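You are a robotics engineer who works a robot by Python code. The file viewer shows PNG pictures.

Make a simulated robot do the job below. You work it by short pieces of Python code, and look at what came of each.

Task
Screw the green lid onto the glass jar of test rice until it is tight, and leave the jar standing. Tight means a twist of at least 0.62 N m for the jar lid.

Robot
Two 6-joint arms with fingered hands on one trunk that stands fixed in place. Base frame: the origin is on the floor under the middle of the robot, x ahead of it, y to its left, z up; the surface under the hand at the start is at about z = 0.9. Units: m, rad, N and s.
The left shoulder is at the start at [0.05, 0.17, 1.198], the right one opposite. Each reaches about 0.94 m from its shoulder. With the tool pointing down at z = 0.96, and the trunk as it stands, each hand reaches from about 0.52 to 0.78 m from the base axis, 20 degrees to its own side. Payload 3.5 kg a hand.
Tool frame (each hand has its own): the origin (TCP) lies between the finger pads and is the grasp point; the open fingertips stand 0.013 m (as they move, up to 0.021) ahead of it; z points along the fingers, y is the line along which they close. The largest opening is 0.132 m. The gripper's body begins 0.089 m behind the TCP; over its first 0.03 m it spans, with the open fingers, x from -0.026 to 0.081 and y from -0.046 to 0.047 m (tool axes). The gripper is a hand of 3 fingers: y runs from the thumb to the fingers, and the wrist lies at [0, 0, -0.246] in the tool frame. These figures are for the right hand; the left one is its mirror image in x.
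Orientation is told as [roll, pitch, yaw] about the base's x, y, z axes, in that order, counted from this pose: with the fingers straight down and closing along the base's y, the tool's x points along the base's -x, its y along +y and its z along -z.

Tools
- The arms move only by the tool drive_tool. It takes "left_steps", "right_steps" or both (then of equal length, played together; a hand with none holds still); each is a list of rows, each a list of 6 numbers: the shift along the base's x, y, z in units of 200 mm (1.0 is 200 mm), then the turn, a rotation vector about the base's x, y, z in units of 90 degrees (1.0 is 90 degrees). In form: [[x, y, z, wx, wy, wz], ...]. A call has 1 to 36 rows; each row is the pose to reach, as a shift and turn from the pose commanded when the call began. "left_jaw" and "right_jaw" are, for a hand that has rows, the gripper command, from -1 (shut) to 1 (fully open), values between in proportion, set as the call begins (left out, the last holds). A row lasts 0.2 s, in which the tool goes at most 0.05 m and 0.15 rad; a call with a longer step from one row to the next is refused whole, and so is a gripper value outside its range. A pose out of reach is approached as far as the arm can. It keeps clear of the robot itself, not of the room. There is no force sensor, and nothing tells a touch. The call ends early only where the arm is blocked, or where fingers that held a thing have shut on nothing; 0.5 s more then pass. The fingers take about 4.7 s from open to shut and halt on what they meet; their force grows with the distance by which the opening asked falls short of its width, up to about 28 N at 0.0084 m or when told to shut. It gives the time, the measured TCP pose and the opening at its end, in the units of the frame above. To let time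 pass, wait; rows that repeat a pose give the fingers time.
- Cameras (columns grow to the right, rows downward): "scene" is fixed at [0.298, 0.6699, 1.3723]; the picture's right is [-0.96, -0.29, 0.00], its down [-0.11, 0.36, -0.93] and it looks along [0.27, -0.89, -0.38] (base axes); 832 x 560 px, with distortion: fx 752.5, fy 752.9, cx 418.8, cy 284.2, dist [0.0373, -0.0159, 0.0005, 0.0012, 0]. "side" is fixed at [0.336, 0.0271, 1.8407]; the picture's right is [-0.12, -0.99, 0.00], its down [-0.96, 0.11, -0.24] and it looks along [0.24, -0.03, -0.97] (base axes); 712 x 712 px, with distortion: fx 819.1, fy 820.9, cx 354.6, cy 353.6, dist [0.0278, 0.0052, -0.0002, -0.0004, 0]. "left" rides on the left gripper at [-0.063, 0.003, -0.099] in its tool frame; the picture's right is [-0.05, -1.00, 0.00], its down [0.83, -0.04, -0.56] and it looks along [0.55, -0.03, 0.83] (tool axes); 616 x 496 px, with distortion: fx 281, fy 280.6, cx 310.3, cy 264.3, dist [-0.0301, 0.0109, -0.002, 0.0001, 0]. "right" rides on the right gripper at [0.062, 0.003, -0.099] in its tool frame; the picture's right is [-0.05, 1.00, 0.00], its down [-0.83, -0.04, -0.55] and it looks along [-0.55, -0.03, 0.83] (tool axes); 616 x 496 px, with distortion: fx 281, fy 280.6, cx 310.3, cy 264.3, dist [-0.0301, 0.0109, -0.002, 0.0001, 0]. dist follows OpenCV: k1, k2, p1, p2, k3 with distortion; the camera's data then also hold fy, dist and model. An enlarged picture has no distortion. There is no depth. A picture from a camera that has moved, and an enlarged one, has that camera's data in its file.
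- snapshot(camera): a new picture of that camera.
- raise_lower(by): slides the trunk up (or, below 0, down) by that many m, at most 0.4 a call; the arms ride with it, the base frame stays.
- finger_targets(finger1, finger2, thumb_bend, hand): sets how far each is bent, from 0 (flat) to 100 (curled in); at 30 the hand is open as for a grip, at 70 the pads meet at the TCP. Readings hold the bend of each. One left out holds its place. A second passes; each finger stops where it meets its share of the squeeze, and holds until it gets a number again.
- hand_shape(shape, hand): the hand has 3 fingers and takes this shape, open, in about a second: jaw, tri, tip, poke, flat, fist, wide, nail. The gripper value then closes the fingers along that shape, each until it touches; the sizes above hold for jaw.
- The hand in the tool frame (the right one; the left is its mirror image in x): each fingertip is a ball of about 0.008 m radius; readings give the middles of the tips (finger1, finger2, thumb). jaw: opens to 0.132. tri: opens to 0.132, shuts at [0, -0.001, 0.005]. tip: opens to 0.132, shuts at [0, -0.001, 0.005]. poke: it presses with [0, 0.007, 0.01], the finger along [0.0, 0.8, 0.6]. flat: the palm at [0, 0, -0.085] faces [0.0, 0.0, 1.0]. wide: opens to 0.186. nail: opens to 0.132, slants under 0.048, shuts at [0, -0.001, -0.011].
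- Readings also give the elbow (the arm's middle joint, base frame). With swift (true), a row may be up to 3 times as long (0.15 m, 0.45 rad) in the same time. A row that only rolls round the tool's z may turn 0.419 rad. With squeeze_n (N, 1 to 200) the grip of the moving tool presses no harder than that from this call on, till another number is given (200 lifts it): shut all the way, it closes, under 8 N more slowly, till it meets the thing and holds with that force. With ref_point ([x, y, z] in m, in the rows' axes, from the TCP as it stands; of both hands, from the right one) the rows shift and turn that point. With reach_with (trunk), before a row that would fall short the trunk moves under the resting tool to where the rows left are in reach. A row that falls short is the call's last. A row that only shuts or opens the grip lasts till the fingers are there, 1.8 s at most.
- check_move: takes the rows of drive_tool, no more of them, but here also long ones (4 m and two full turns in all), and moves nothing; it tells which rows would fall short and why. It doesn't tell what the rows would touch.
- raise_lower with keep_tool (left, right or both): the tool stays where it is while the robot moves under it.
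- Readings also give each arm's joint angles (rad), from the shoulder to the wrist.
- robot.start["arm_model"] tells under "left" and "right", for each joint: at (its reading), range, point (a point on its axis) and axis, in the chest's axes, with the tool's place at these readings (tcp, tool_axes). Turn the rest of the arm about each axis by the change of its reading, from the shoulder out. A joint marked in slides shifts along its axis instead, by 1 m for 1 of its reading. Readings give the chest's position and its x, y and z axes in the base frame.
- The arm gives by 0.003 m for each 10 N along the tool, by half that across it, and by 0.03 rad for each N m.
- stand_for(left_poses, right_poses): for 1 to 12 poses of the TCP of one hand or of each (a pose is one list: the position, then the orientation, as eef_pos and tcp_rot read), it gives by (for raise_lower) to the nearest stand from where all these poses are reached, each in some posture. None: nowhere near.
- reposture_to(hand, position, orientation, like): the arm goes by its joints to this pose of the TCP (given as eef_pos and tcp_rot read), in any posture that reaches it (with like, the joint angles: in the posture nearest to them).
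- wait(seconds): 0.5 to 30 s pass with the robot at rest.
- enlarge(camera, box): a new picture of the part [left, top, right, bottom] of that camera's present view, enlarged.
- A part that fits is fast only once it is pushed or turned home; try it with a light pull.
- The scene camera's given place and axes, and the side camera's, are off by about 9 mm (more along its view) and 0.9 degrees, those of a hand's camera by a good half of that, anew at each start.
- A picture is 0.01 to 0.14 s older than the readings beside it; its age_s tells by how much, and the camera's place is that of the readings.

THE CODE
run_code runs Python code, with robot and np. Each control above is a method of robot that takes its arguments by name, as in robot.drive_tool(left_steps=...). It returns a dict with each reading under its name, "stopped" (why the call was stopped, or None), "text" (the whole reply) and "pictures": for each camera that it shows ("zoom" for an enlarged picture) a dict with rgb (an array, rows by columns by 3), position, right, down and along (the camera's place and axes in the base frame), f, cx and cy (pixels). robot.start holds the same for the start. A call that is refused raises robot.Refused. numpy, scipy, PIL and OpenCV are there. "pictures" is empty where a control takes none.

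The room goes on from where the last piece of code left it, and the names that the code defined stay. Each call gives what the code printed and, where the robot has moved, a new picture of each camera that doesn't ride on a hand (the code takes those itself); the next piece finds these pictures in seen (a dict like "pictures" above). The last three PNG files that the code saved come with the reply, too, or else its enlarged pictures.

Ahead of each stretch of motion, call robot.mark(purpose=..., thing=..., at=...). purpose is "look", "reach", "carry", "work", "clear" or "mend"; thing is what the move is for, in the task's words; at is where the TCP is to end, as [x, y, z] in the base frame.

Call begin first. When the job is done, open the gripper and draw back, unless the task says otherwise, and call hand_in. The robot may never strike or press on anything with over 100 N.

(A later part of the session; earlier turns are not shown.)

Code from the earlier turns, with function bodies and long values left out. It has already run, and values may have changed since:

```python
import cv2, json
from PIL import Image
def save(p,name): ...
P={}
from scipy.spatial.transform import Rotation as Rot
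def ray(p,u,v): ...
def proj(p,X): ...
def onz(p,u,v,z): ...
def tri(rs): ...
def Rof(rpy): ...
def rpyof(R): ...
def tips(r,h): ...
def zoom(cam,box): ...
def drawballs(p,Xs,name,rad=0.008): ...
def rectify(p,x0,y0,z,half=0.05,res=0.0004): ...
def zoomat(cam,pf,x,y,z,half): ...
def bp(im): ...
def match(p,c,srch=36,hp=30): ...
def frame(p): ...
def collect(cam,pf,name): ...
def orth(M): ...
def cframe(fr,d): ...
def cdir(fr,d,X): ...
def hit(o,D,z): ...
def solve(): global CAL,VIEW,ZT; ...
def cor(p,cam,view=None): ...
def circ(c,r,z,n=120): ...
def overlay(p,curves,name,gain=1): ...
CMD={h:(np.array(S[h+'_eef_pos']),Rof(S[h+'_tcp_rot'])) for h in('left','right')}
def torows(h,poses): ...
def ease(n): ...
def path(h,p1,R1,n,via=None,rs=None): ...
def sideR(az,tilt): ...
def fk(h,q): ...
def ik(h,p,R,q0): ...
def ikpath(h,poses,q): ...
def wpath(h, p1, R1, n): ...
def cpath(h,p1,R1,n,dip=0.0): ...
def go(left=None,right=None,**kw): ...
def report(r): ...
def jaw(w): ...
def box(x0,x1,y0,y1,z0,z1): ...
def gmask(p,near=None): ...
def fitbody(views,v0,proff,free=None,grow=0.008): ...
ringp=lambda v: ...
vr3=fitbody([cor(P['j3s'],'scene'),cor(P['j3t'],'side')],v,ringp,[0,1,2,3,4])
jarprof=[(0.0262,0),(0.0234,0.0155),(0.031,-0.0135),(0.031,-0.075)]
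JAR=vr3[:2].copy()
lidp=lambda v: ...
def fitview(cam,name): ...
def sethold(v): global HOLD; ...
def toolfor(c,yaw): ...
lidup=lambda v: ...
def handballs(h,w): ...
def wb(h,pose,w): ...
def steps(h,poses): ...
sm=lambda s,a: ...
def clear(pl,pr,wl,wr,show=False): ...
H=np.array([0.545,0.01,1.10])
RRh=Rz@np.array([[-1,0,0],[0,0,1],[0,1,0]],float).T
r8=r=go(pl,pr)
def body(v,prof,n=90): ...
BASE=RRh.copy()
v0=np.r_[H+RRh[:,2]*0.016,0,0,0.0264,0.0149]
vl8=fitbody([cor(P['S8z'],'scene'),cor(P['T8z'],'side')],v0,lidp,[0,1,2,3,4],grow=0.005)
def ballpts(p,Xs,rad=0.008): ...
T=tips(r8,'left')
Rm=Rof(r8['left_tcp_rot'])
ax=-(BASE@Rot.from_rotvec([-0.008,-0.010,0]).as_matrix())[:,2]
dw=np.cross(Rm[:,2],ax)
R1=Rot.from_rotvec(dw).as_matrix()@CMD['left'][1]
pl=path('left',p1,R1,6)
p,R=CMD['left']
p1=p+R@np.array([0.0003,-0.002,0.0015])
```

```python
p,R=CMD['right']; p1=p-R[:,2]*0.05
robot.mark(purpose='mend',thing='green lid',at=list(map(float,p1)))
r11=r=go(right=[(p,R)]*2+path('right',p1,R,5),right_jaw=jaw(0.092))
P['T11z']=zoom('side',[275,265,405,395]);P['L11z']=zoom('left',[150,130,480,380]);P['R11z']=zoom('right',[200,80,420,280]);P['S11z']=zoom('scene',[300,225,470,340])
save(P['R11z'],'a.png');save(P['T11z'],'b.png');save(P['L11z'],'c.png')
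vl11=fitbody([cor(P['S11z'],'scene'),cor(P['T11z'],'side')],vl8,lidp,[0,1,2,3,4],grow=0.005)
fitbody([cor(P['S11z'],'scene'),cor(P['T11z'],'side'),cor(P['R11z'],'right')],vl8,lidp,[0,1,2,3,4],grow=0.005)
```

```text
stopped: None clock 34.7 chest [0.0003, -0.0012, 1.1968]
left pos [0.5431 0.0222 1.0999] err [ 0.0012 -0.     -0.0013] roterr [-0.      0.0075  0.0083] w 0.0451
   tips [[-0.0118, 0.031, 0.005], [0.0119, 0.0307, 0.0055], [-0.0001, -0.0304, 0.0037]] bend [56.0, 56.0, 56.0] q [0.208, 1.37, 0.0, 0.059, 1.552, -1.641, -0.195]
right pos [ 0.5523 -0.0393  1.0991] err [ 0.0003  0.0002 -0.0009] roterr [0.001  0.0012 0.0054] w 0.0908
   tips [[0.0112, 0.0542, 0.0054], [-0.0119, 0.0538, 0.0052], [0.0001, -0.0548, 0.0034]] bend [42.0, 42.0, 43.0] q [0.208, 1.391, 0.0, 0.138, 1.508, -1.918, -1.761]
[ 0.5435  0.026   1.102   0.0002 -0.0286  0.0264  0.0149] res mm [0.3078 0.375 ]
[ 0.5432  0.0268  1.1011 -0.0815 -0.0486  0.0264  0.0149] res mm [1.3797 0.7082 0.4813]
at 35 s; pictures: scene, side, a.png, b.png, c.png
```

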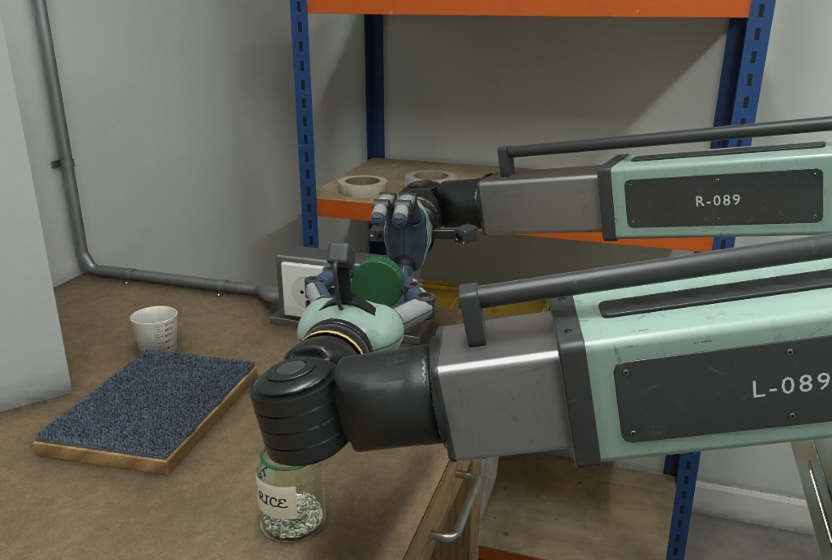

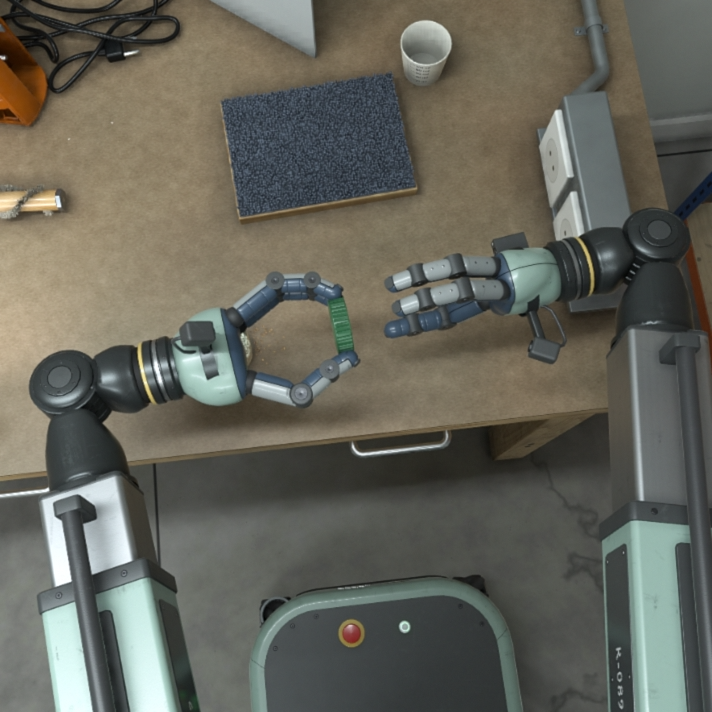

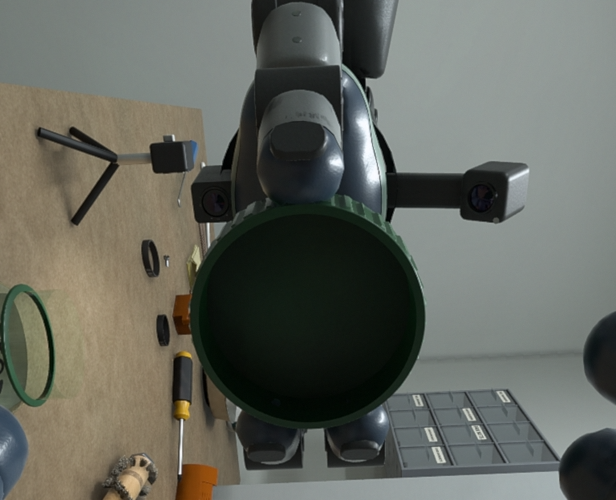

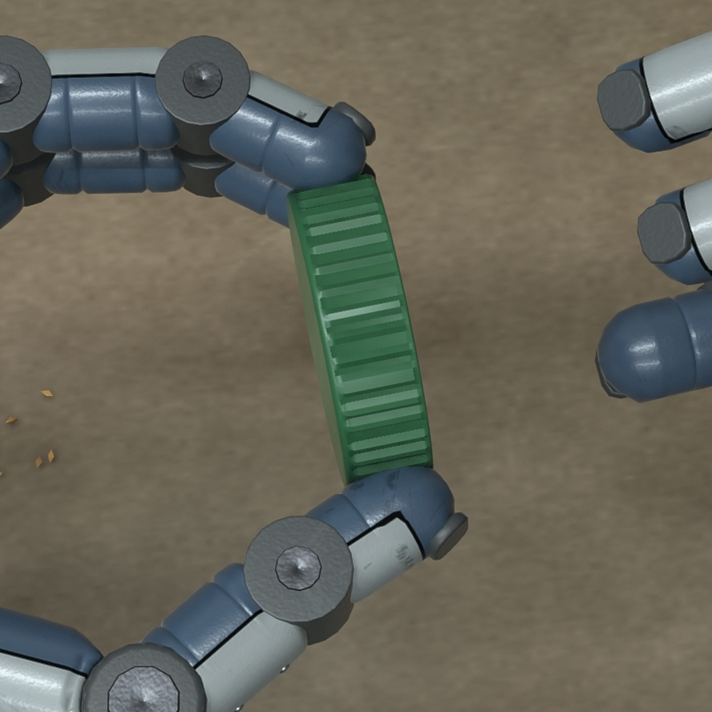

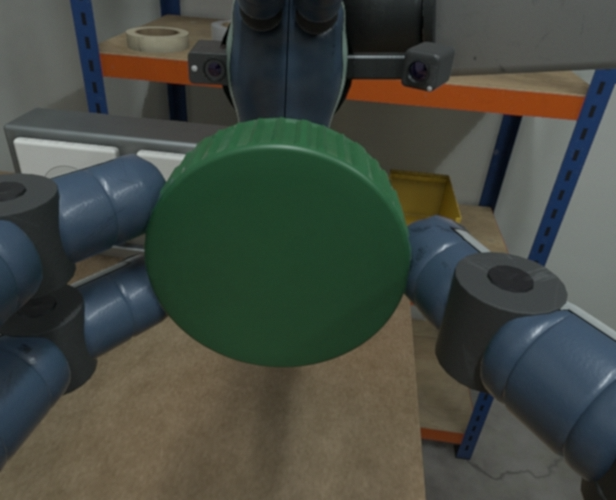

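```python
def swingtwist(R0,R1,s,sw=None):
    a=np.cross(R0[:,2],R1[:,2]); ang=np.arctan2(np.linalg.norm(a),R0[:,2]@R1[:,2]); a=a/np.linalg.norm(a)*ang
    tw=Rot.from_matrix((Rot.from_rotvec(a).as_matrix()@R0).T@R1).as_rotvec()[2]
    return Rot.from_rotvec(a*(s if sw is None else sw)).as_matrix()@R0@Rot.from_rotvec([0,0,tw*s]).as_matrix()
def bez(Pp,s):
    Pp=np.array(Pp,float)
    while len(Pp)>1: Pp=(1-s)*Pp[:-1]+s*Pp[1:]
    return Pp[0]
# lid in the commanded left tool frame
p,R=CMD['left']; axis=(BASE@Rot.from_rotvec([-0.006,-0.016,0]).as_matrix())[:,2]
cT=R.T@(vl11[:3]-p); aT=R.T@axis; print(cT,aT)
def lidpose(c,yaw):
    R=Rof([0,0,yaw]); R=Rot.from_rotvec(np.cross(R@aT,[0,0,1])).as_matrix()@R
    return np.array(c)-R@cT,R
Y0=1.28; n=28
pL,RL1=lidpose(np.r_[JAR+[-0.003,0.001],1.030],Y0)
pl=[(bez([p,[0.575,0.14,1.10],pL],s),swingtwist(R,RL1,s)) for s in ease(n)]
RRg=sideR(np.radians(65),np.radians(6))@np.diag([-1,-1,1.])
gR=np.r_[JAR,0.9445]-RRg[:,2]*0.004
p,R=CMD['right']
pr=[(bez([p,[0.55,-0.03,1.02],gR-RRg[:,2]*0.13+[0,0,-0.01],gR],s),swingtwist(R,RRg,sm(min(s/0.8,1),0))) for s in ease(n)]
c=clear(pl,pr,0.047,0.091,True)
QR=ikpath('right',pr,np.array(r11['right_joint angles']));QL=ikpath('left',pl,np.array(r11['left_joint angles']))
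print(QR[::3],QL[::3],steps('left',pl),steps('right',pr))
print(robot.check_move(left_steps=torows('left',pl),right_steps=torows('right',pr))['text'])
clear([lidpose(np.r_[JAR,0.997],Y0-a) for a in np.linspace(0,6,40)],[pr[-1]]*40,0.07,0.056)
```

```text
[-0.0008  0.0021 -0.0036] [-0.0024  0.0028 -1.    ]
[[ 0.048   0.0656  0.1517  0.1097  0.0473  0.1546  0.1208]
 [ 0.0495  0.0691  0.1496  0.1047  0.042   0.1586  0.1153]
 [ 0.0485  0.0736  0.1474  0.0996  0.036   0.1633  0.1091]
 [ 0.0483  0.079   0.1451  0.0947  0.0297  0.1674  0.1024]
 [ 0.0488  0.0774  0.1429  0.09    0.023   0.1642  0.0953]
 [ 0.05    0.0735  0.1408  0.0867  0.0161  0.1609  0.0881]
 [ 0.052   0.0687  0.1386  0.0853  0.0092  0.1578  0.0811]
 [ 0.0546  0.063   0.1362  0.0863  0.0029  0.1548  0.0745]
 [ 0.0579  0.0584  0.1333  0.0896 -0.001   0.1522  0.0687]
 [ 0.062   0.0554  0.1295  0.095  -0.0012  0.15    0.0639]
 [ 0.0666  0.0537  0.1248  0.1022  0.0026  0.1483  0.0602]
 [ 0.0717  0.0523  0.119   0.1108  0.0097  0.1468  0.0576]
 [ 0.0768  0.0506  0.112   0.1205  0.0187  0.1451  0.0561]
 [ 0.0817  0.0489  0.1042  0.1308  0.0297  0.1435  0.0552]
 [ 0.0858  0.0475  0.0954  0.1416  0.0416  0.1421  0.0475]
 [ 0.0887  0.0456  0.086   0.1526  0.0536  0.1402  0.0402]
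 [ 0.0902  0.0426  0.0762  0.1636  0.0651  0.1373  0.0339]
 [ 0.0901  0.0399  0.0663  0.1745  0.0755  0.1345  0.0284]
 [ 0.0882  0.0373  0.0566  0.1851  0.0847  0.132   0.0237]
 [ 0.0846  0.0349  0.0474  0.1955  0.0923  0.1295  0.0197]
 [ 0.0794  0.0324  0.039   0.2055  0.0985  0.1271  0.0161]
 [ 0.0733  0.03    0.0313  0.2058  0.104   0.1246  0.0132]
 [ 0.0672  0.0275  0.0245  0.2041  0.1098  0.1221  0.0108]
 [ 0.0614  0.025   0.0188  0.203   0.1157  0.1196  0.0091]
 [ 0.056   0.0225  0.0146  0.2026  0.1216  0.1171  0.0078]
 [ 0.0512  0.0196  0.0119  0.2028  0.1273  0.1143  0.0069]
 [ 0.0473  0.0157  0.0106  0.2034  0.1326  0.1103  0.0063]
 [ 0.0442  0.0123  0.0106  0.2042  0.1374  0.107   0.006 ]]
hands Ljar Rjar tripod socket tableL tableR [ 0.0442  0.0123  0.0106  0.0853 -0.0012  0.107   0.006 ]
[[ 0.2074  1.3849 -0.      0.1373  1.5041 -1.9108 -1.7652]
 [ 0.2044  1.3513 -0.      0.1339  1.4941 -1.8818 -1.7355]
 [ 0.1992  1.3064  0.      0.12    1.4875 -1.8041 -1.5905]
 [ 0.1833  1.2516 -0.      0.0951  1.4964 -1.6689 -1.3236]
 [ 0.1429  1.1897  0.      0.0653  1.5337 -1.4872 -0.9934]
 [ 0.0698  1.1308 -0.      0.042   1.6042 -1.2922 -0.699 ]
 [-0.0227  1.0908 -0.      0.0351  1.6882 -1.1329 -0.5291]
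 [-0.1054  1.0787 -0.      0.0463  1.7452 -1.0459 -0.5099]
 [-0.1732  1.0836  0.      0.0622  1.7811 -0.9862 -0.5177]
 [-0.222   1.0945  0.      0.0761  1.803  -0.9417 -0.5163]] [[ 0.2153  1.3856  0.      0.0615  1.5203 -1.6519 -0.1348]
 [ 0.2428  1.449   0.      0.0655  1.3978 -1.6659  0.1311]
 [ 0.2622  1.5252  0.      0.0725  1.2401 -1.6855  0.467 ]
 [ 0.2633  1.6016 -0.      0.0816  1.0571 -1.7061  0.8436]
 [ 0.2413  1.6669  0.      0.0912  0.8573 -1.7217  1.2382]
 [ 0.1972  1.7131  0.      0.0996  0.6497 -1.7284  1.634 ]
 [ 0.1374  1.7366  0.      0.1064  0.4461 -1.7269  2.0163]
 [ 0.0717  1.7387 -0.      0.1118  0.2604 -1.7209  2.3677]
 [ 0.0111  1.7263 -0.      0.1164  0.1065 -1.715   2.666 ]
 [-0.0347  1.7093  0.      0.1202 -0.003  -1.7115  2.885 ]] (np.float64(0.007787945106328823), np.float64(0.14262963021424882)) (np.float64(0.011844703380238757), np.float64(0.14070508667497617))
every row is in reach
left fingertips at the last pose, as now bent (base frame): [[0.558, 0.173, 1.02], [0.551, 0.15, 1.02], [0.614, 0.144, 1.021]]
right fingertips at the last pose, as now bent (base frame): [[0.635, 0.132, 0.956], [0.634, 0.13, 0.932], [0.535, 0.176, 0.944]]
hands Ljar Rjar tripod socket tableL tableR [ 0.0058  0.0004 -0.0069  0.1962  0.1374  0.0739  0.006 ]
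at 35 s; pictures: scene, side
```

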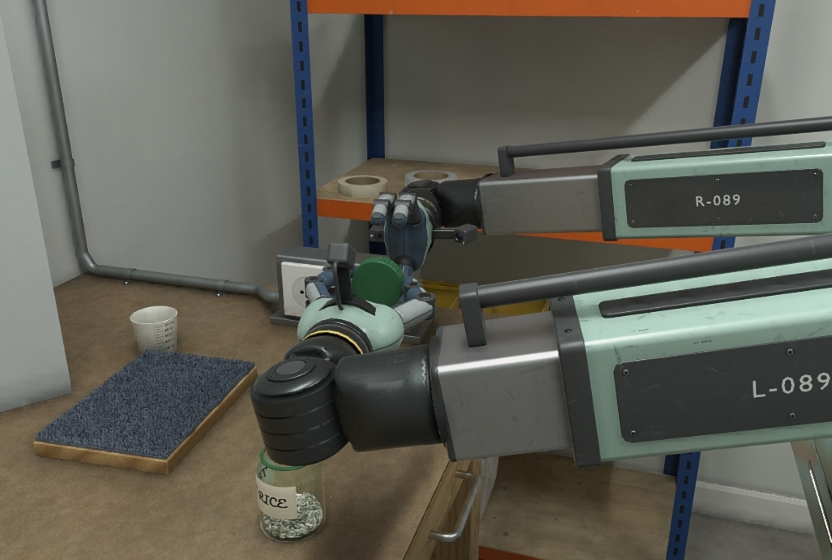

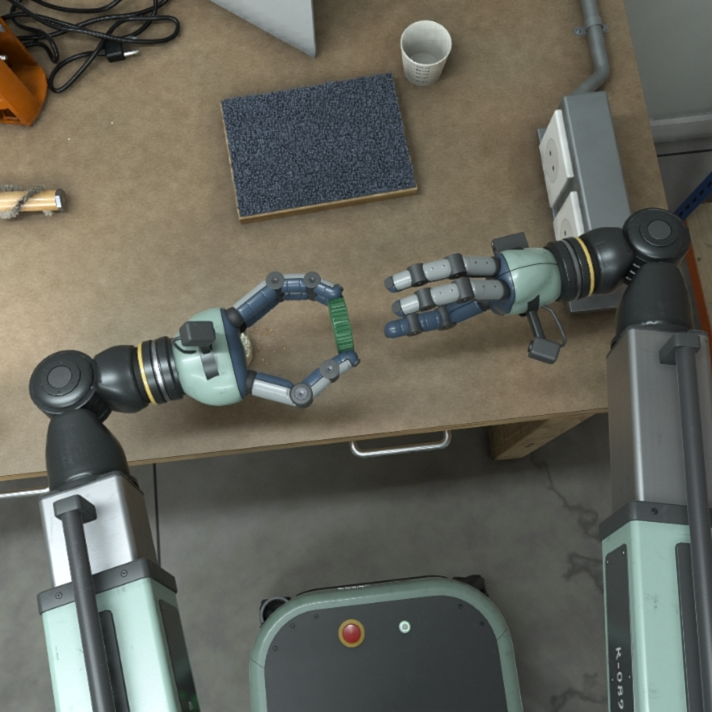

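```python
RRg=sideR(np.radians(62),np.radians(5))@np.diag([-1,-1,1.])
gR=np.r_[JAR,0.945]-RRg[:,2]*0.004
p,R=CMD['right']
pr=[(bez([p,[0.55,0.01,1.095],gR-RRg[:,2]*0.12+[0,0,-0.005],gR],s),swingtwist(R,RRg,(lambda t:0.5*t+0.5*np.sin(t*np.pi/2))(min(s/0.8,1)))) for s in ease(n)]
c=clear(pl,pr,0.047,0.091)
QR=ikpath('right',pr,np.array(r11['right_joint angles']))
print(QR.min(0),QR.max(0),steps('right',pr))
t=robot.check_move(left_steps=torows('left',pl),right_steps=torows('right',pr))['text'];print(t)
assert 'every row is in reach' in t and c[0]>0.03 and c[2]>0.008 and c[4]>0.03 and QR[:,3].min()>0.002
robot.mark(purpose='carry',thing='green lid (left hand), while the right hand reaches for the glass jar',at=list(map(float,pL)))
r12=r=go(pl,pr)
P['L12z']=zoom('left',[150,130,480,380]);P['R12']=robot.snapshot(camera='right')['pictures']['right'];P['S12z']=zoom('scene',[170,370,420,560])
save(P['L12z'],'a.png');save(P['R12'],'b.png');save(P['S12z'],'c.png')
print('jar in right tool',(np.r_[JAR,0.945]-r['right_eef_pos'])@Rof(r['right_tcp_rot']))
```

```text
hands Ljar Rjar tripod socket tableL tableR [0.0438 0.0123 0.0106 0.0853 0.043  0.107  0.0045]
[-0.2404  1.0676 -0.      0.0224  1.5078 -1.891  -1.7094] [ 0.2061  1.3921  0.      0.1316  1.8798 -0.8948 -0.5373] (np.float64(0.012617550131386455), np.float64(0.10355691315813427))
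every row is in reach
left fingertips at the last pose, as now bent (base frame): [[0.558, 0.173, 1.02], [0.551, 0.15, 1.02], [0.614, 0.144, 1.021]]
right fingertips at the last pose, as now bent (base frame): [[0.634, 0.13, 0.956], [0.633, 0.128, 0.932], [0.537, 0.179, 0.944]]
stopped: None clock 40.8 chest [0.0002, -0.001, 1.1968]
left pos [0.5842 0.152  1.0261] err [ 0.0001 -0.0003 -0.0003] roterr [0.003  0.0045 0.007 ] w 0.0451
   tips [[-0.0118, 0.031, 0.005], [0.0119, 0.0307, 0.0055], [-0.0001, -0.0304, 0.0037]] bend [56.0, 56.0, 56.0] q [-0.035, 1.707, 0.0, 0.12, -0.005, -1.714, 2.892]
right pos [0.5833 0.1489 0.9445] err [-0.0001 -0.0002 -0.0008] roterr [-0.0015 -0.0018 -0.0004] w 0.0908
   tips [[0.0112, 0.0542, 0.0054], [-0.0119, 0.0538, 0.0052], [0.0001, -0.0548, 0.0034]] bend [42.0, 42.0, 43.0] q [-0.239, 1.077, 0.0, 0.07, 1.881, -0.894, -0.572]
jar in right tool [0.0009 0.     0.0042]
at 41 s; pictures: scene, side, a.png, b.png, c.png
```

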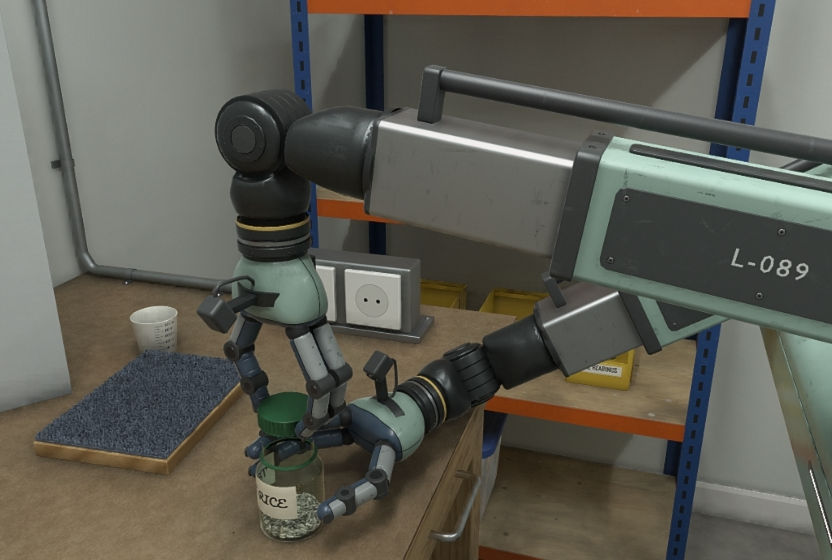

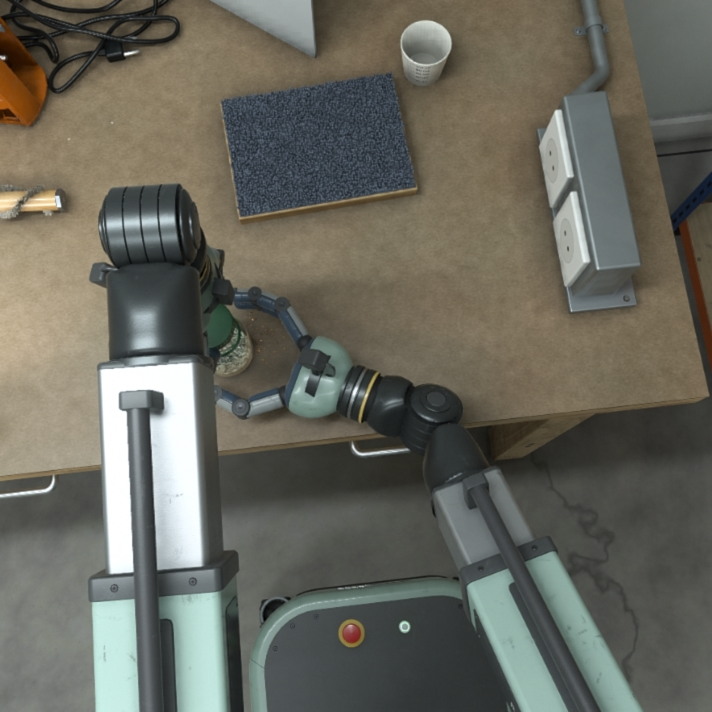

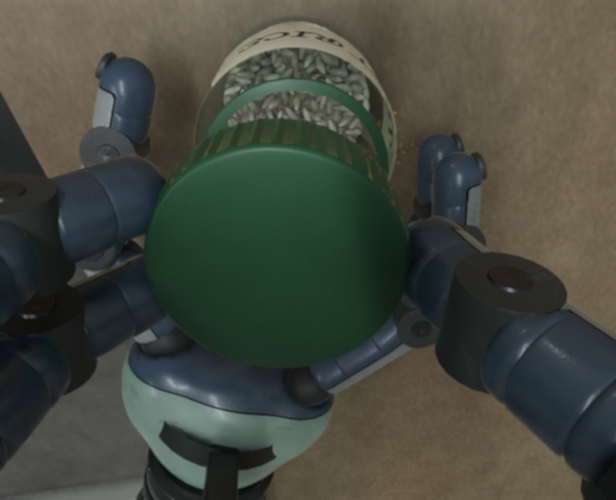

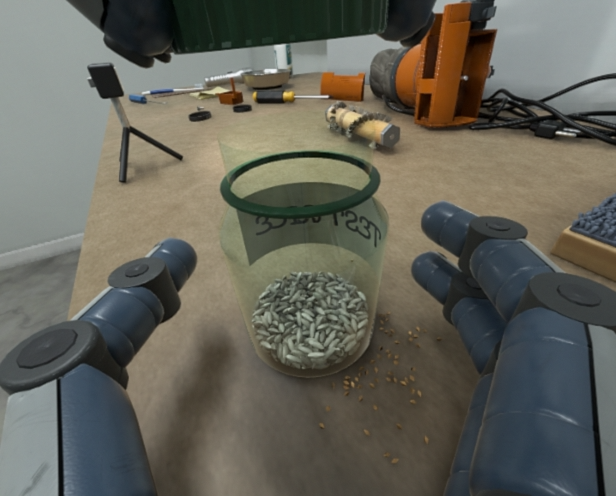

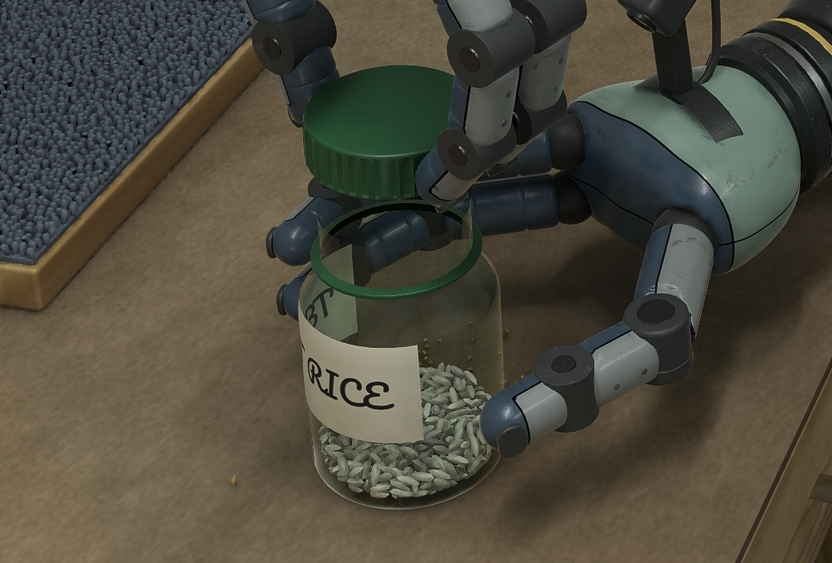

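```python
collect('right',P['R12'],'R12');fitview('right','R12')
robot.mark(purpose='reach',thing='glass jar',at=list(map(float,gR)))
r13=r=go(right=[CMD['right']],right_jaw=-1,squeeze_n=200)
P['L13']=robot.snapshot(camera='left')['pictures']['left'];P['R13']=robot.snapshot(camera='right')['pictures']['right']
P['L13z']=zoom('left',[150,130,480,380]);P['R13z']=zoom('right',[130,0,450,250]);P['S13z']=zoom('scene',[220,380,360,490]);P['T13z']=zoom('side',[175,280,275,380])
save(P['L13z'],'a.png');save(P['R13'],'b.png');save(P['S13z'],'c.png')
```

```text
R12 18
R12 [ 0.0014  0.0006 -0.0004] [-0.0004 -0.0005 -0.0025] 0.10309820378775918
stopped: None clock 43.4 chest [0.0003, -0.0011, 1.1968]
left pos [0.5842 0.1521 1.0261] err [ 0.0001 -0.0002 -0.0003] roterr [0.003  0.0045 0.007 ] w 0.0451
   tips [[-0.0116, 0.0292, 0.0051], [0.0118, 0.0301, 0.0049], [0.0007, -0.0319, 0.0042]] bend [57.0, 57.0, 56.0] q [-0.035, 1.709, 0.0, 0.12, -0.005, -1.714, 2.892]
right pos [0.5834 0.1488 0.9446] err [-0.     -0.0003 -0.0007] roterr [ 0.     -0.0031 -0.0014] w 0.0532
   tips [[0.0121, 0.0289, 0.0046], [-0.0117, 0.029, 0.0055], [0.0003, -0.0423, 0.0041]] bend [58.0, 58.0, 50.0] q [-0.239, 1.077, 0.0, 0.07, 1.881, -0.894, -0.574]
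at 43 s; pictures: scene, side, a.png, b.png, c.png
```

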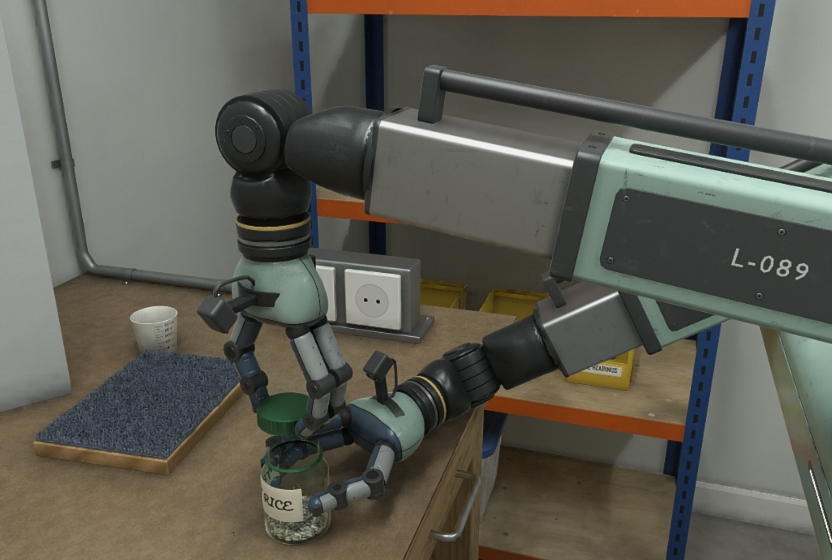

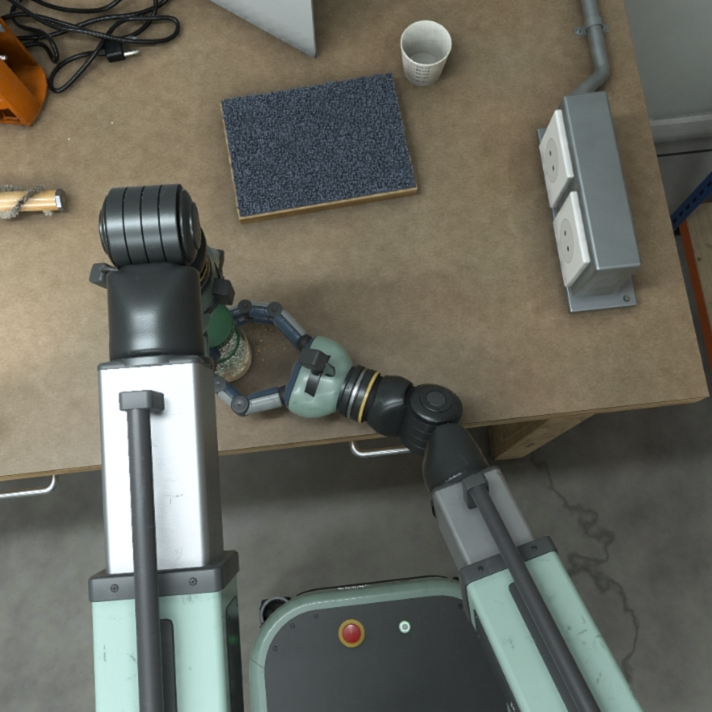

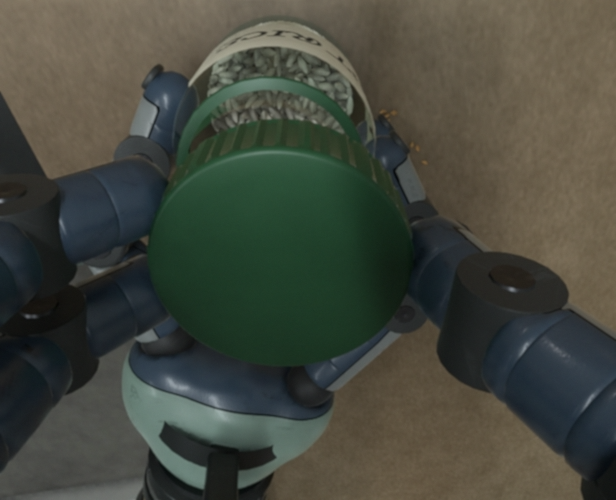

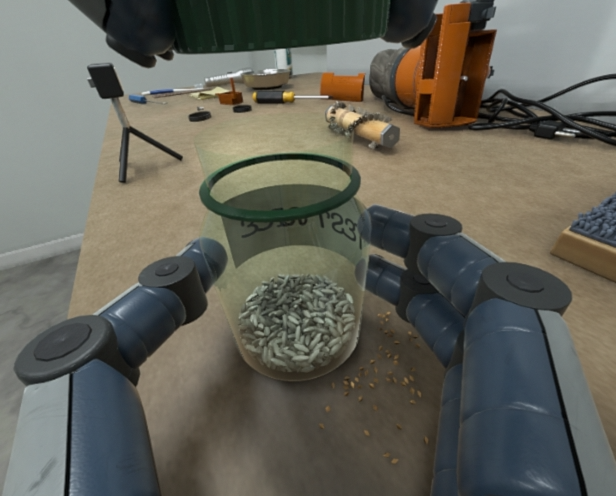

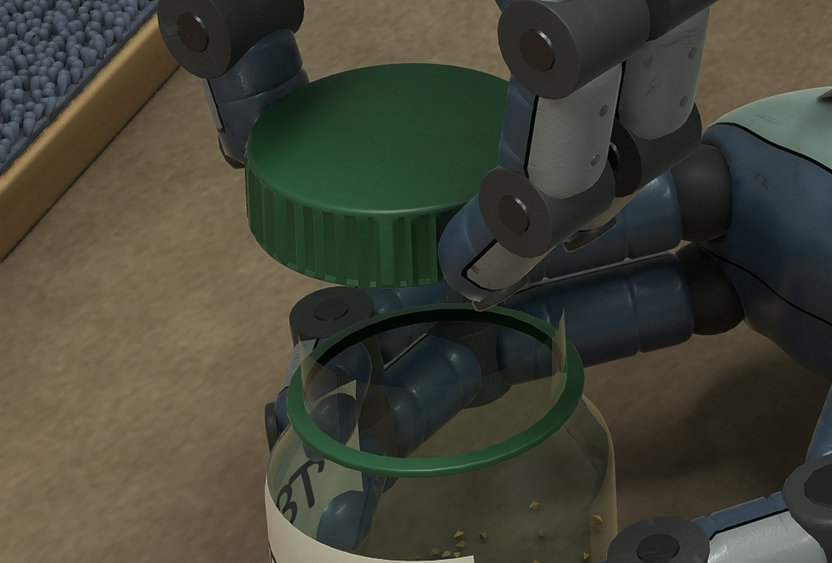

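```python
BASE=np.eye(3)
collect('right',P['R13'],'R13');fitview('right','R13')
collect('left',P['L13'],'L13');fitview('left','L13')
vs=[cor(P['S13z'],'scene'),cor(P['R13z'],'right','R13'),cor(P['L13z'],'left','L13')]
v=vr3.copy(); v[:2]+=[-0.006,0.002]; v[3:5]=0
print('ring scene only, z fixed'); va=fitbody(vs[:1],v,ringp,[0,1],grow=0.002)
va=fitbody(vs[:1],va,ringp,[0,1],grow=0.0015)
print('scene with tilt'); fitbody(vs[:1],va,ringp,[0,1,3,4],grow=0.0015)
print('right only'); fitbody(vs[1:2],va,ringp,[0,1],grow=0.003)
print('both'); vr13=fitbody(vs[:2],va,ringp,[0,1,2,3,4],grow=0.002)
v=np.r_[JAR+[-0.003,0.001],1.030,0,0,0.0264,0.0149]
vl13=fitbody(vs,v,lidp,[0,1,2,3,4],grow=0.0015)
for p,n_ in zip(vs,'abc'): overlay(p,[body(vr13,jarprof[:2]),body(vl13,lidp(vl13)[::3])],n_+'.png',1.6)
```

```text
R13 20
R13 [ 0.0014  0.0007 -0.0003] [-0.0005 -0.0004 -0.0026] 0.10979259445811486
L13 15
L13 [ 0.0012  0.0002 -0.0004] [ 0.003  -0.0019  0.0022] 0.070997352700872
ring scene only, z fixed
[0.5793 0.1542 0.9789 0.     0.     0.0263 0.0014] res mm [0.139]
[0.5793 0.1542 0.9789 0.     0.     0.0263 0.0014] res mm [0.139]
scene with tilt
[ 0.5793  0.1542  0.9789 -0.0114 -0.0033  0.0263  0.0014] res mm [0.0686]
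right only
[0.5793 0.1541 0.9789 0.     0.     0.0263 0.0014] res mm [0.1886]
both
[ 0.5793  0.1542  0.9788 -0.0076  0.0014  0.0263  0.0014] res mm [0.0954 0.1892]
[ 0.5834  0.154   1.0293  0.0228 -0.0218  0.0264  0.0149] res mm [0.2    1.9884 0.3885]
at 43 s; pictures: a.png, b.png, c.png
```

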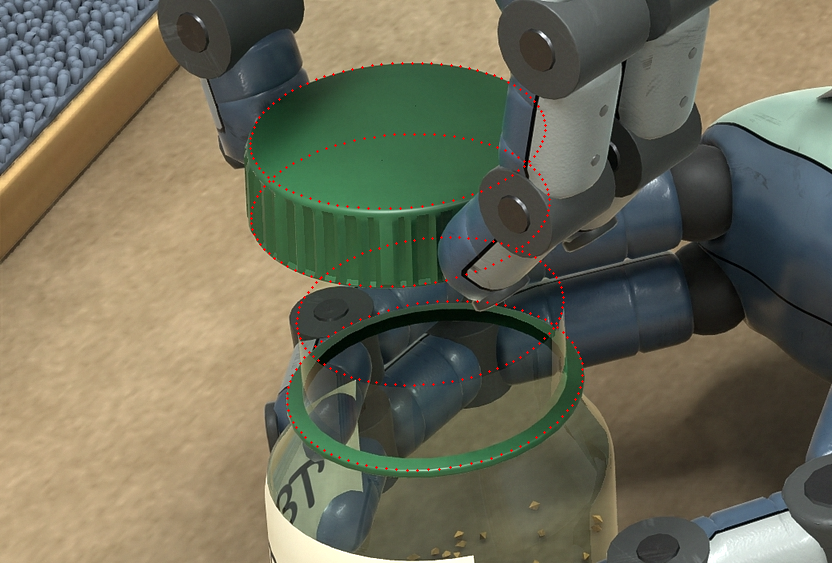

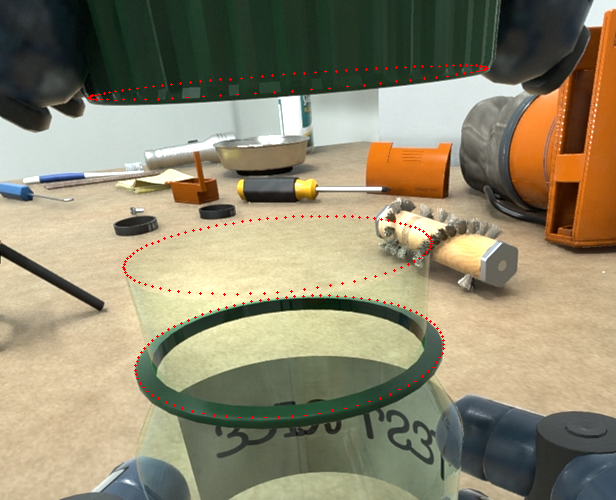

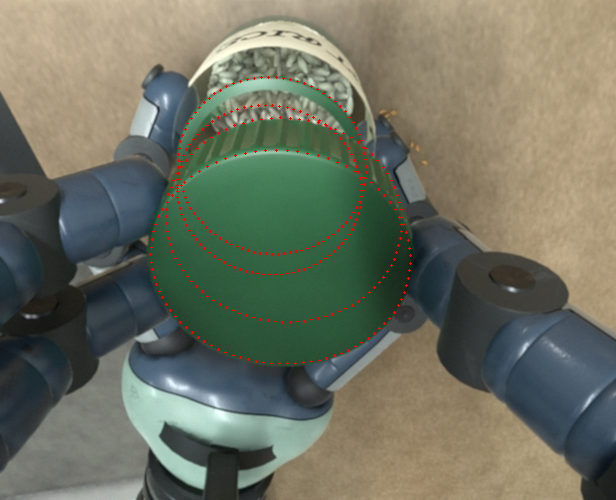

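```python
P['L13b']=zoom('left',[150,130,480,380])
g=lambda k:np.clip(P[k]['rgb'].astype(float).mean(2)*2.2,0,255).astype('uint8')
Image.fromarray(cv2.resize(np.stack([g('L12z'),g('L13z'),g('L13z')],2),None,fx=2,fy=2)).save('a.png')
Image.fromarray(cv2.resize(np.stack([g('R12'),g('R13'),g('R13')],2)[:130,80:460],None,fx=3,fy=3)).save('b.png')
print(np.abs(g('L13z').astype(int)-g('L13b')).mean(),np.abs(g('L13z').astype(int)-g('L12z')).mean())
fitbody([cor(P['S12z'],'scene'),cor(P['L12z'],'left','L13')],np.r_[vl13[:3],0,0,vl13[5:]],lidp,[0,1,2,3,4],grow=0.0015)
fitbody([vs[0],vs[2]],vl13,lidp,[0,1,2,3,4],grow=0.0015)
```

```text
1.9747824675324674 9.445402597402598
[ 0.5826  0.155   1.0297 -0.0512 -0.0239  0.0264  0.0149] res mm [0.9028 0.1277]
[ 0.5834  0.1543  1.0298 -0.0026 -0.0037  0.0264  0.0149] res mm [0.5152 0.1285]
at 43 s; pictures: a.png, b.png
```

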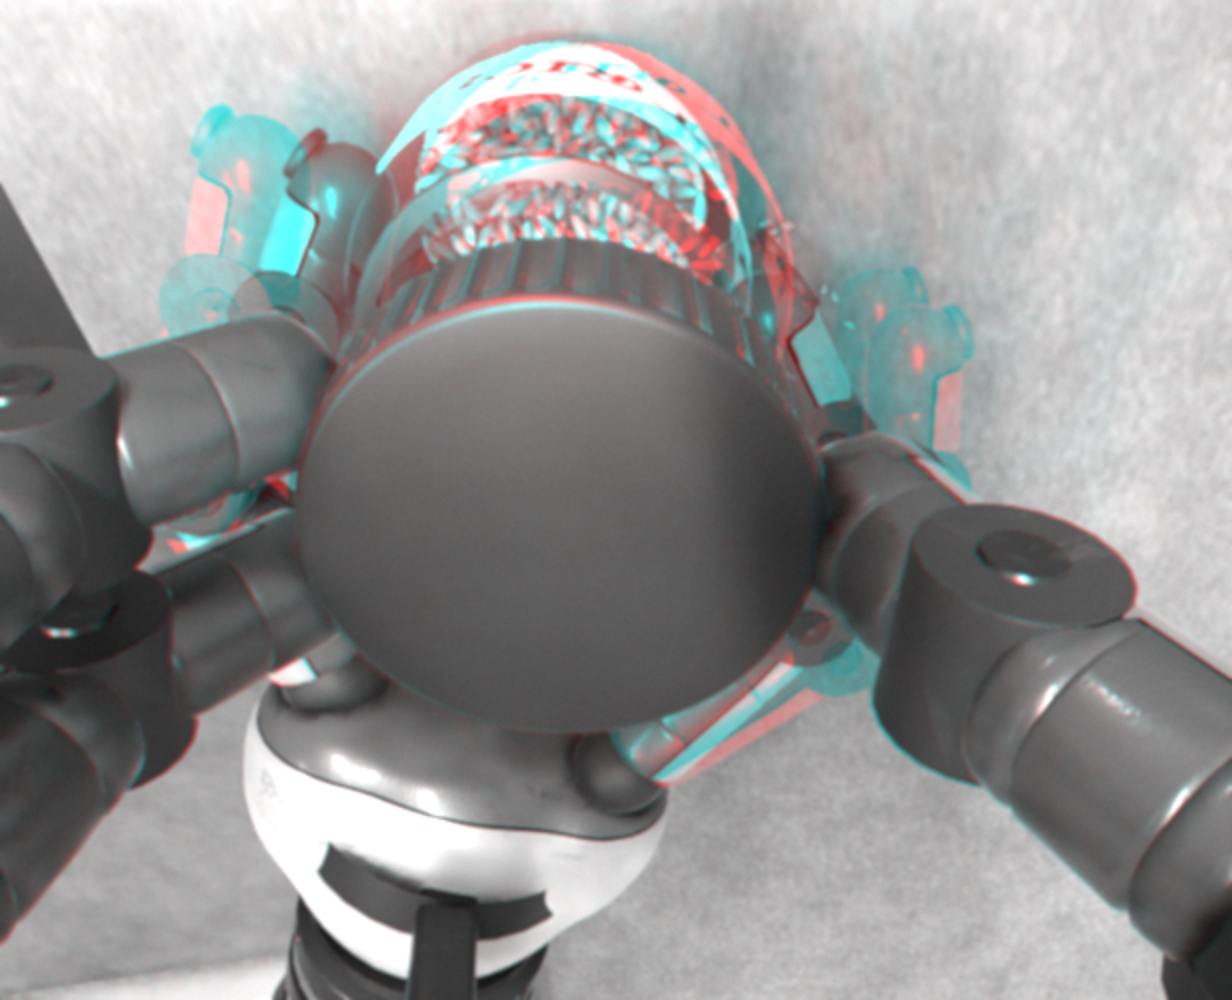

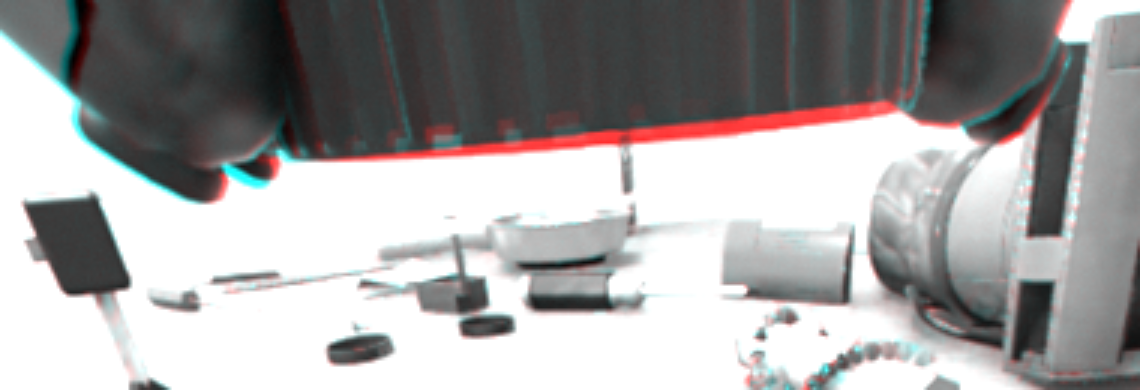

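```python
JAR=vr13[:2].copy()
def sethold(v):
    global cT,aT
    p,R=CMD['left']; cT=R.T@(v[:3]-p); aT=R.T@Rot.from_rotvec([v[3],v[4],0]).as_matrix()[:,2]; print(cT,aT)
sethold(vl13)
p1,R1=lidpose(np.r_[JAR,0.9945+0.0149+0.003],Y0)
robot.mark(purpose='carry',thing='green lid',at=list(map(float,lidpose(np.r_[JAR,1.001],Y0)[0])))
r14=r=go(left=path('left',p1,R1,4),squeeze_n=7)
def look():
    global vs
    vs=[cor(zoom('scene',[220,390,360,500]),'scene'),cor(zoom('right',[130,0,450,250]),'right','R13'),cor(zoom('left',[150,130,480,380]),'left','L13')]
    return vs
V14=look()
vl=np.r_[JAR,1.0124,0,0,0.0264,0.0149]
for p,n_ in zip(vs,'abc'): overlay(p,[body(vr13,jarprof[:2]),body(vl,lidp(vl)[::3])],n_+'.png',1.6)
```

```text
[-0.0015  0.0012 -0.0029] [ 0.0257  0.0172 -0.9995]
stopped: None clock 44.6 chest [0.0003, -0.0011, 1.1968]
left pos [0.5792 0.1532 1.0075] err [-0.0007  0.0009 -0.0021] roterr [0.0022 0.0012 0.0067] w 0.0451
   tips [[-0.0116, 0.0292, 0.0051], [0.0118, 0.0301, 0.0049], [0.0007, -0.0319, 0.0042]] bend [57.0, 57.0, 56.0] q [-0.024, 1.676, 0.0, 0.119, 0.019, -1.702, 2.883]
right pos [0.5834 0.1488 0.9446] err [-0.     -0.0003 -0.0007] roterr [ 0.     -0.0032 -0.0004] w 0.0533
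   tips [[0.0121, 0.0289, 0.0046], [-0.0117, 0.029, 0.0055], [0.0003, -0.0423, 0.0041]] bend [58.0, 58.0, 50.0] q [-0.239, 1.077, 0.0, 0.07, 1.881, -0.894, -0.574]
at 45 s; pictures: scene, side, a.png, b.png, c.png
```

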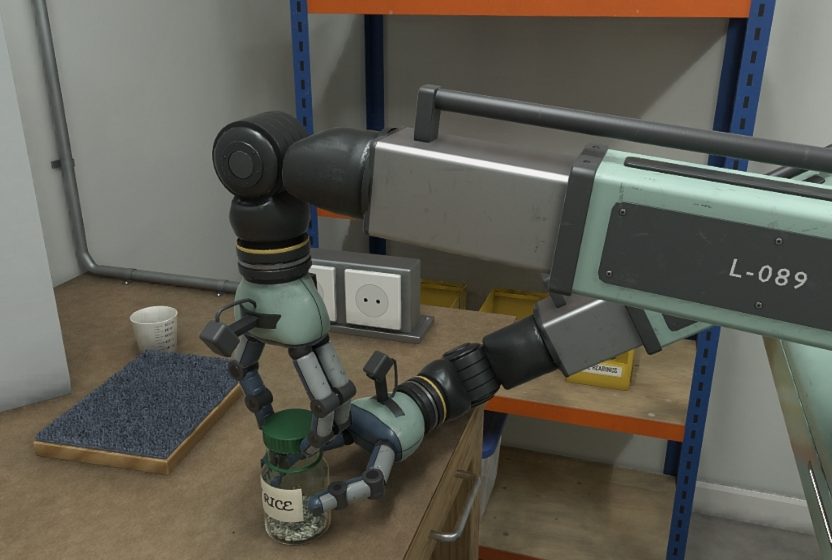

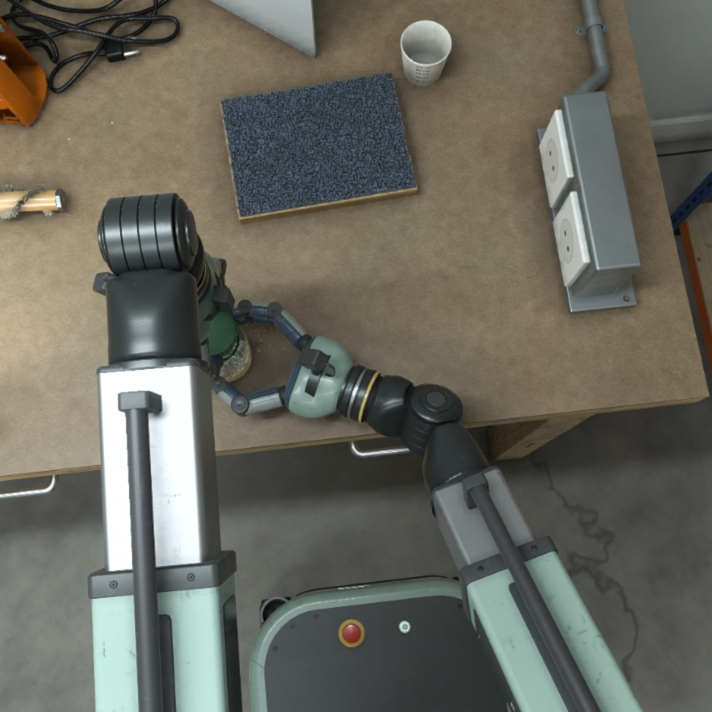

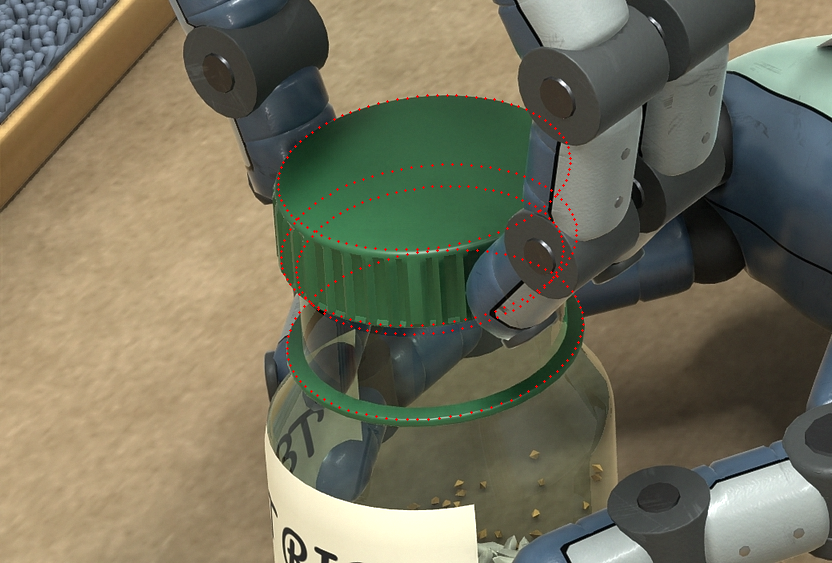

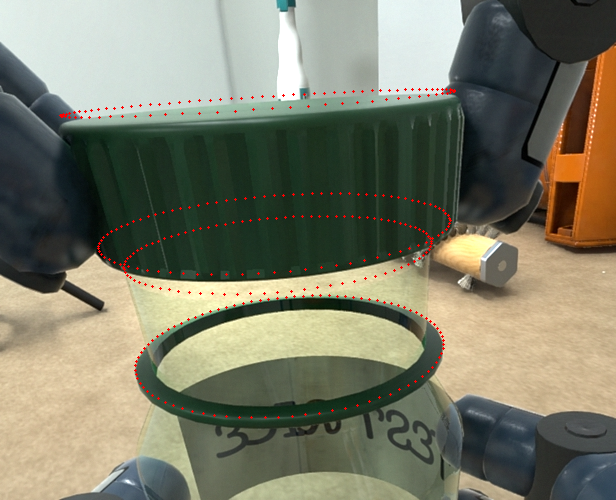

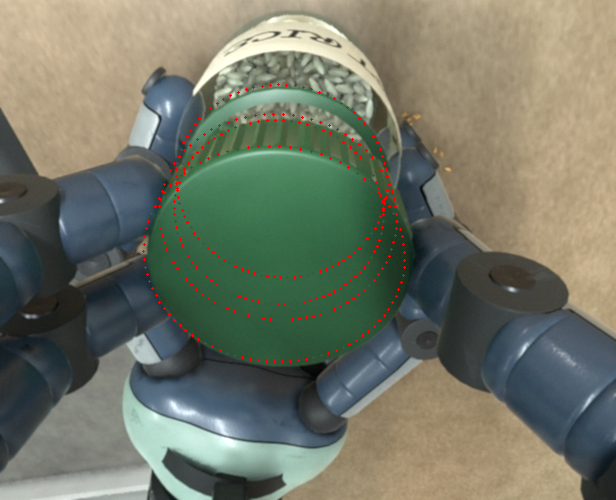

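```python
vl14=fitbody(vs[:2],vl,lidp,[0,1,2,3,4],grow=0.0015)
v=vl.copy(); v[:3]+=[0,-0.0005,-0.0005]; v[3:5]=np.clip(vl14[3:5],-0.01,0.01)*0.5; sethold(v)
p1,R1=lidpose(np.r_[JAR,1.000],Y0)
r15=r=go(left=path('left',p1,R1,6))
V15=look()
vl=np.r_[JAR,1.000,0,0,0.0264,0.0149]
for p,n_ in zip(vs,'abc'): overlay(p,[body(vr13,jarprof[:1]),body(vl,lidp(vl)[::3])],n_+'.png',1.6)
```

```text
[ 0.5793  0.154   1.0117 -0.0112 -0.0129  0.0264  0.0149] res mm [0.286  0.2253]
[-0.001   0.0011 -0.0023] [ 0.0224  0.0235 -0.9995]
stopped: None clock 46.1 chest [0.0003, -0.0011, 1.1968]
left pos [0.5808 0.1532 0.9966] err [ 0.0009  0.0004 -0.0011] roterr [0.0015 0.0074 0.0036] w 0.0448
   tips [[-0.0122, 0.0307, 0.0046], [0.0118, 0.0301, 0.0049], [0.0007, -0.0319, 0.0042]] bend [56.0, 57.0, 57.0] q [-0.026, 1.655, 0.0, 0.12, 0.014, -1.689, 2.885]
right pos [0.5834 0.1489 0.9447] err [-0.     -0.0002 -0.0006] roterr [ 0.0011 -0.0032  0.0016] w 0.053
   tips [[0.0121, 0.0289, 0.0046], [-0.0117, 0.029, 0.0055], [0.0003, -0.0423, 0.0041]] bend [58.0, 58.0, 50.0] q [-0.239, 1.077, 0.0, 0.07, 1.881, -0.895, -0.572]
at 46 s; pictures: scene, side, a.png, b.png, c.png
```

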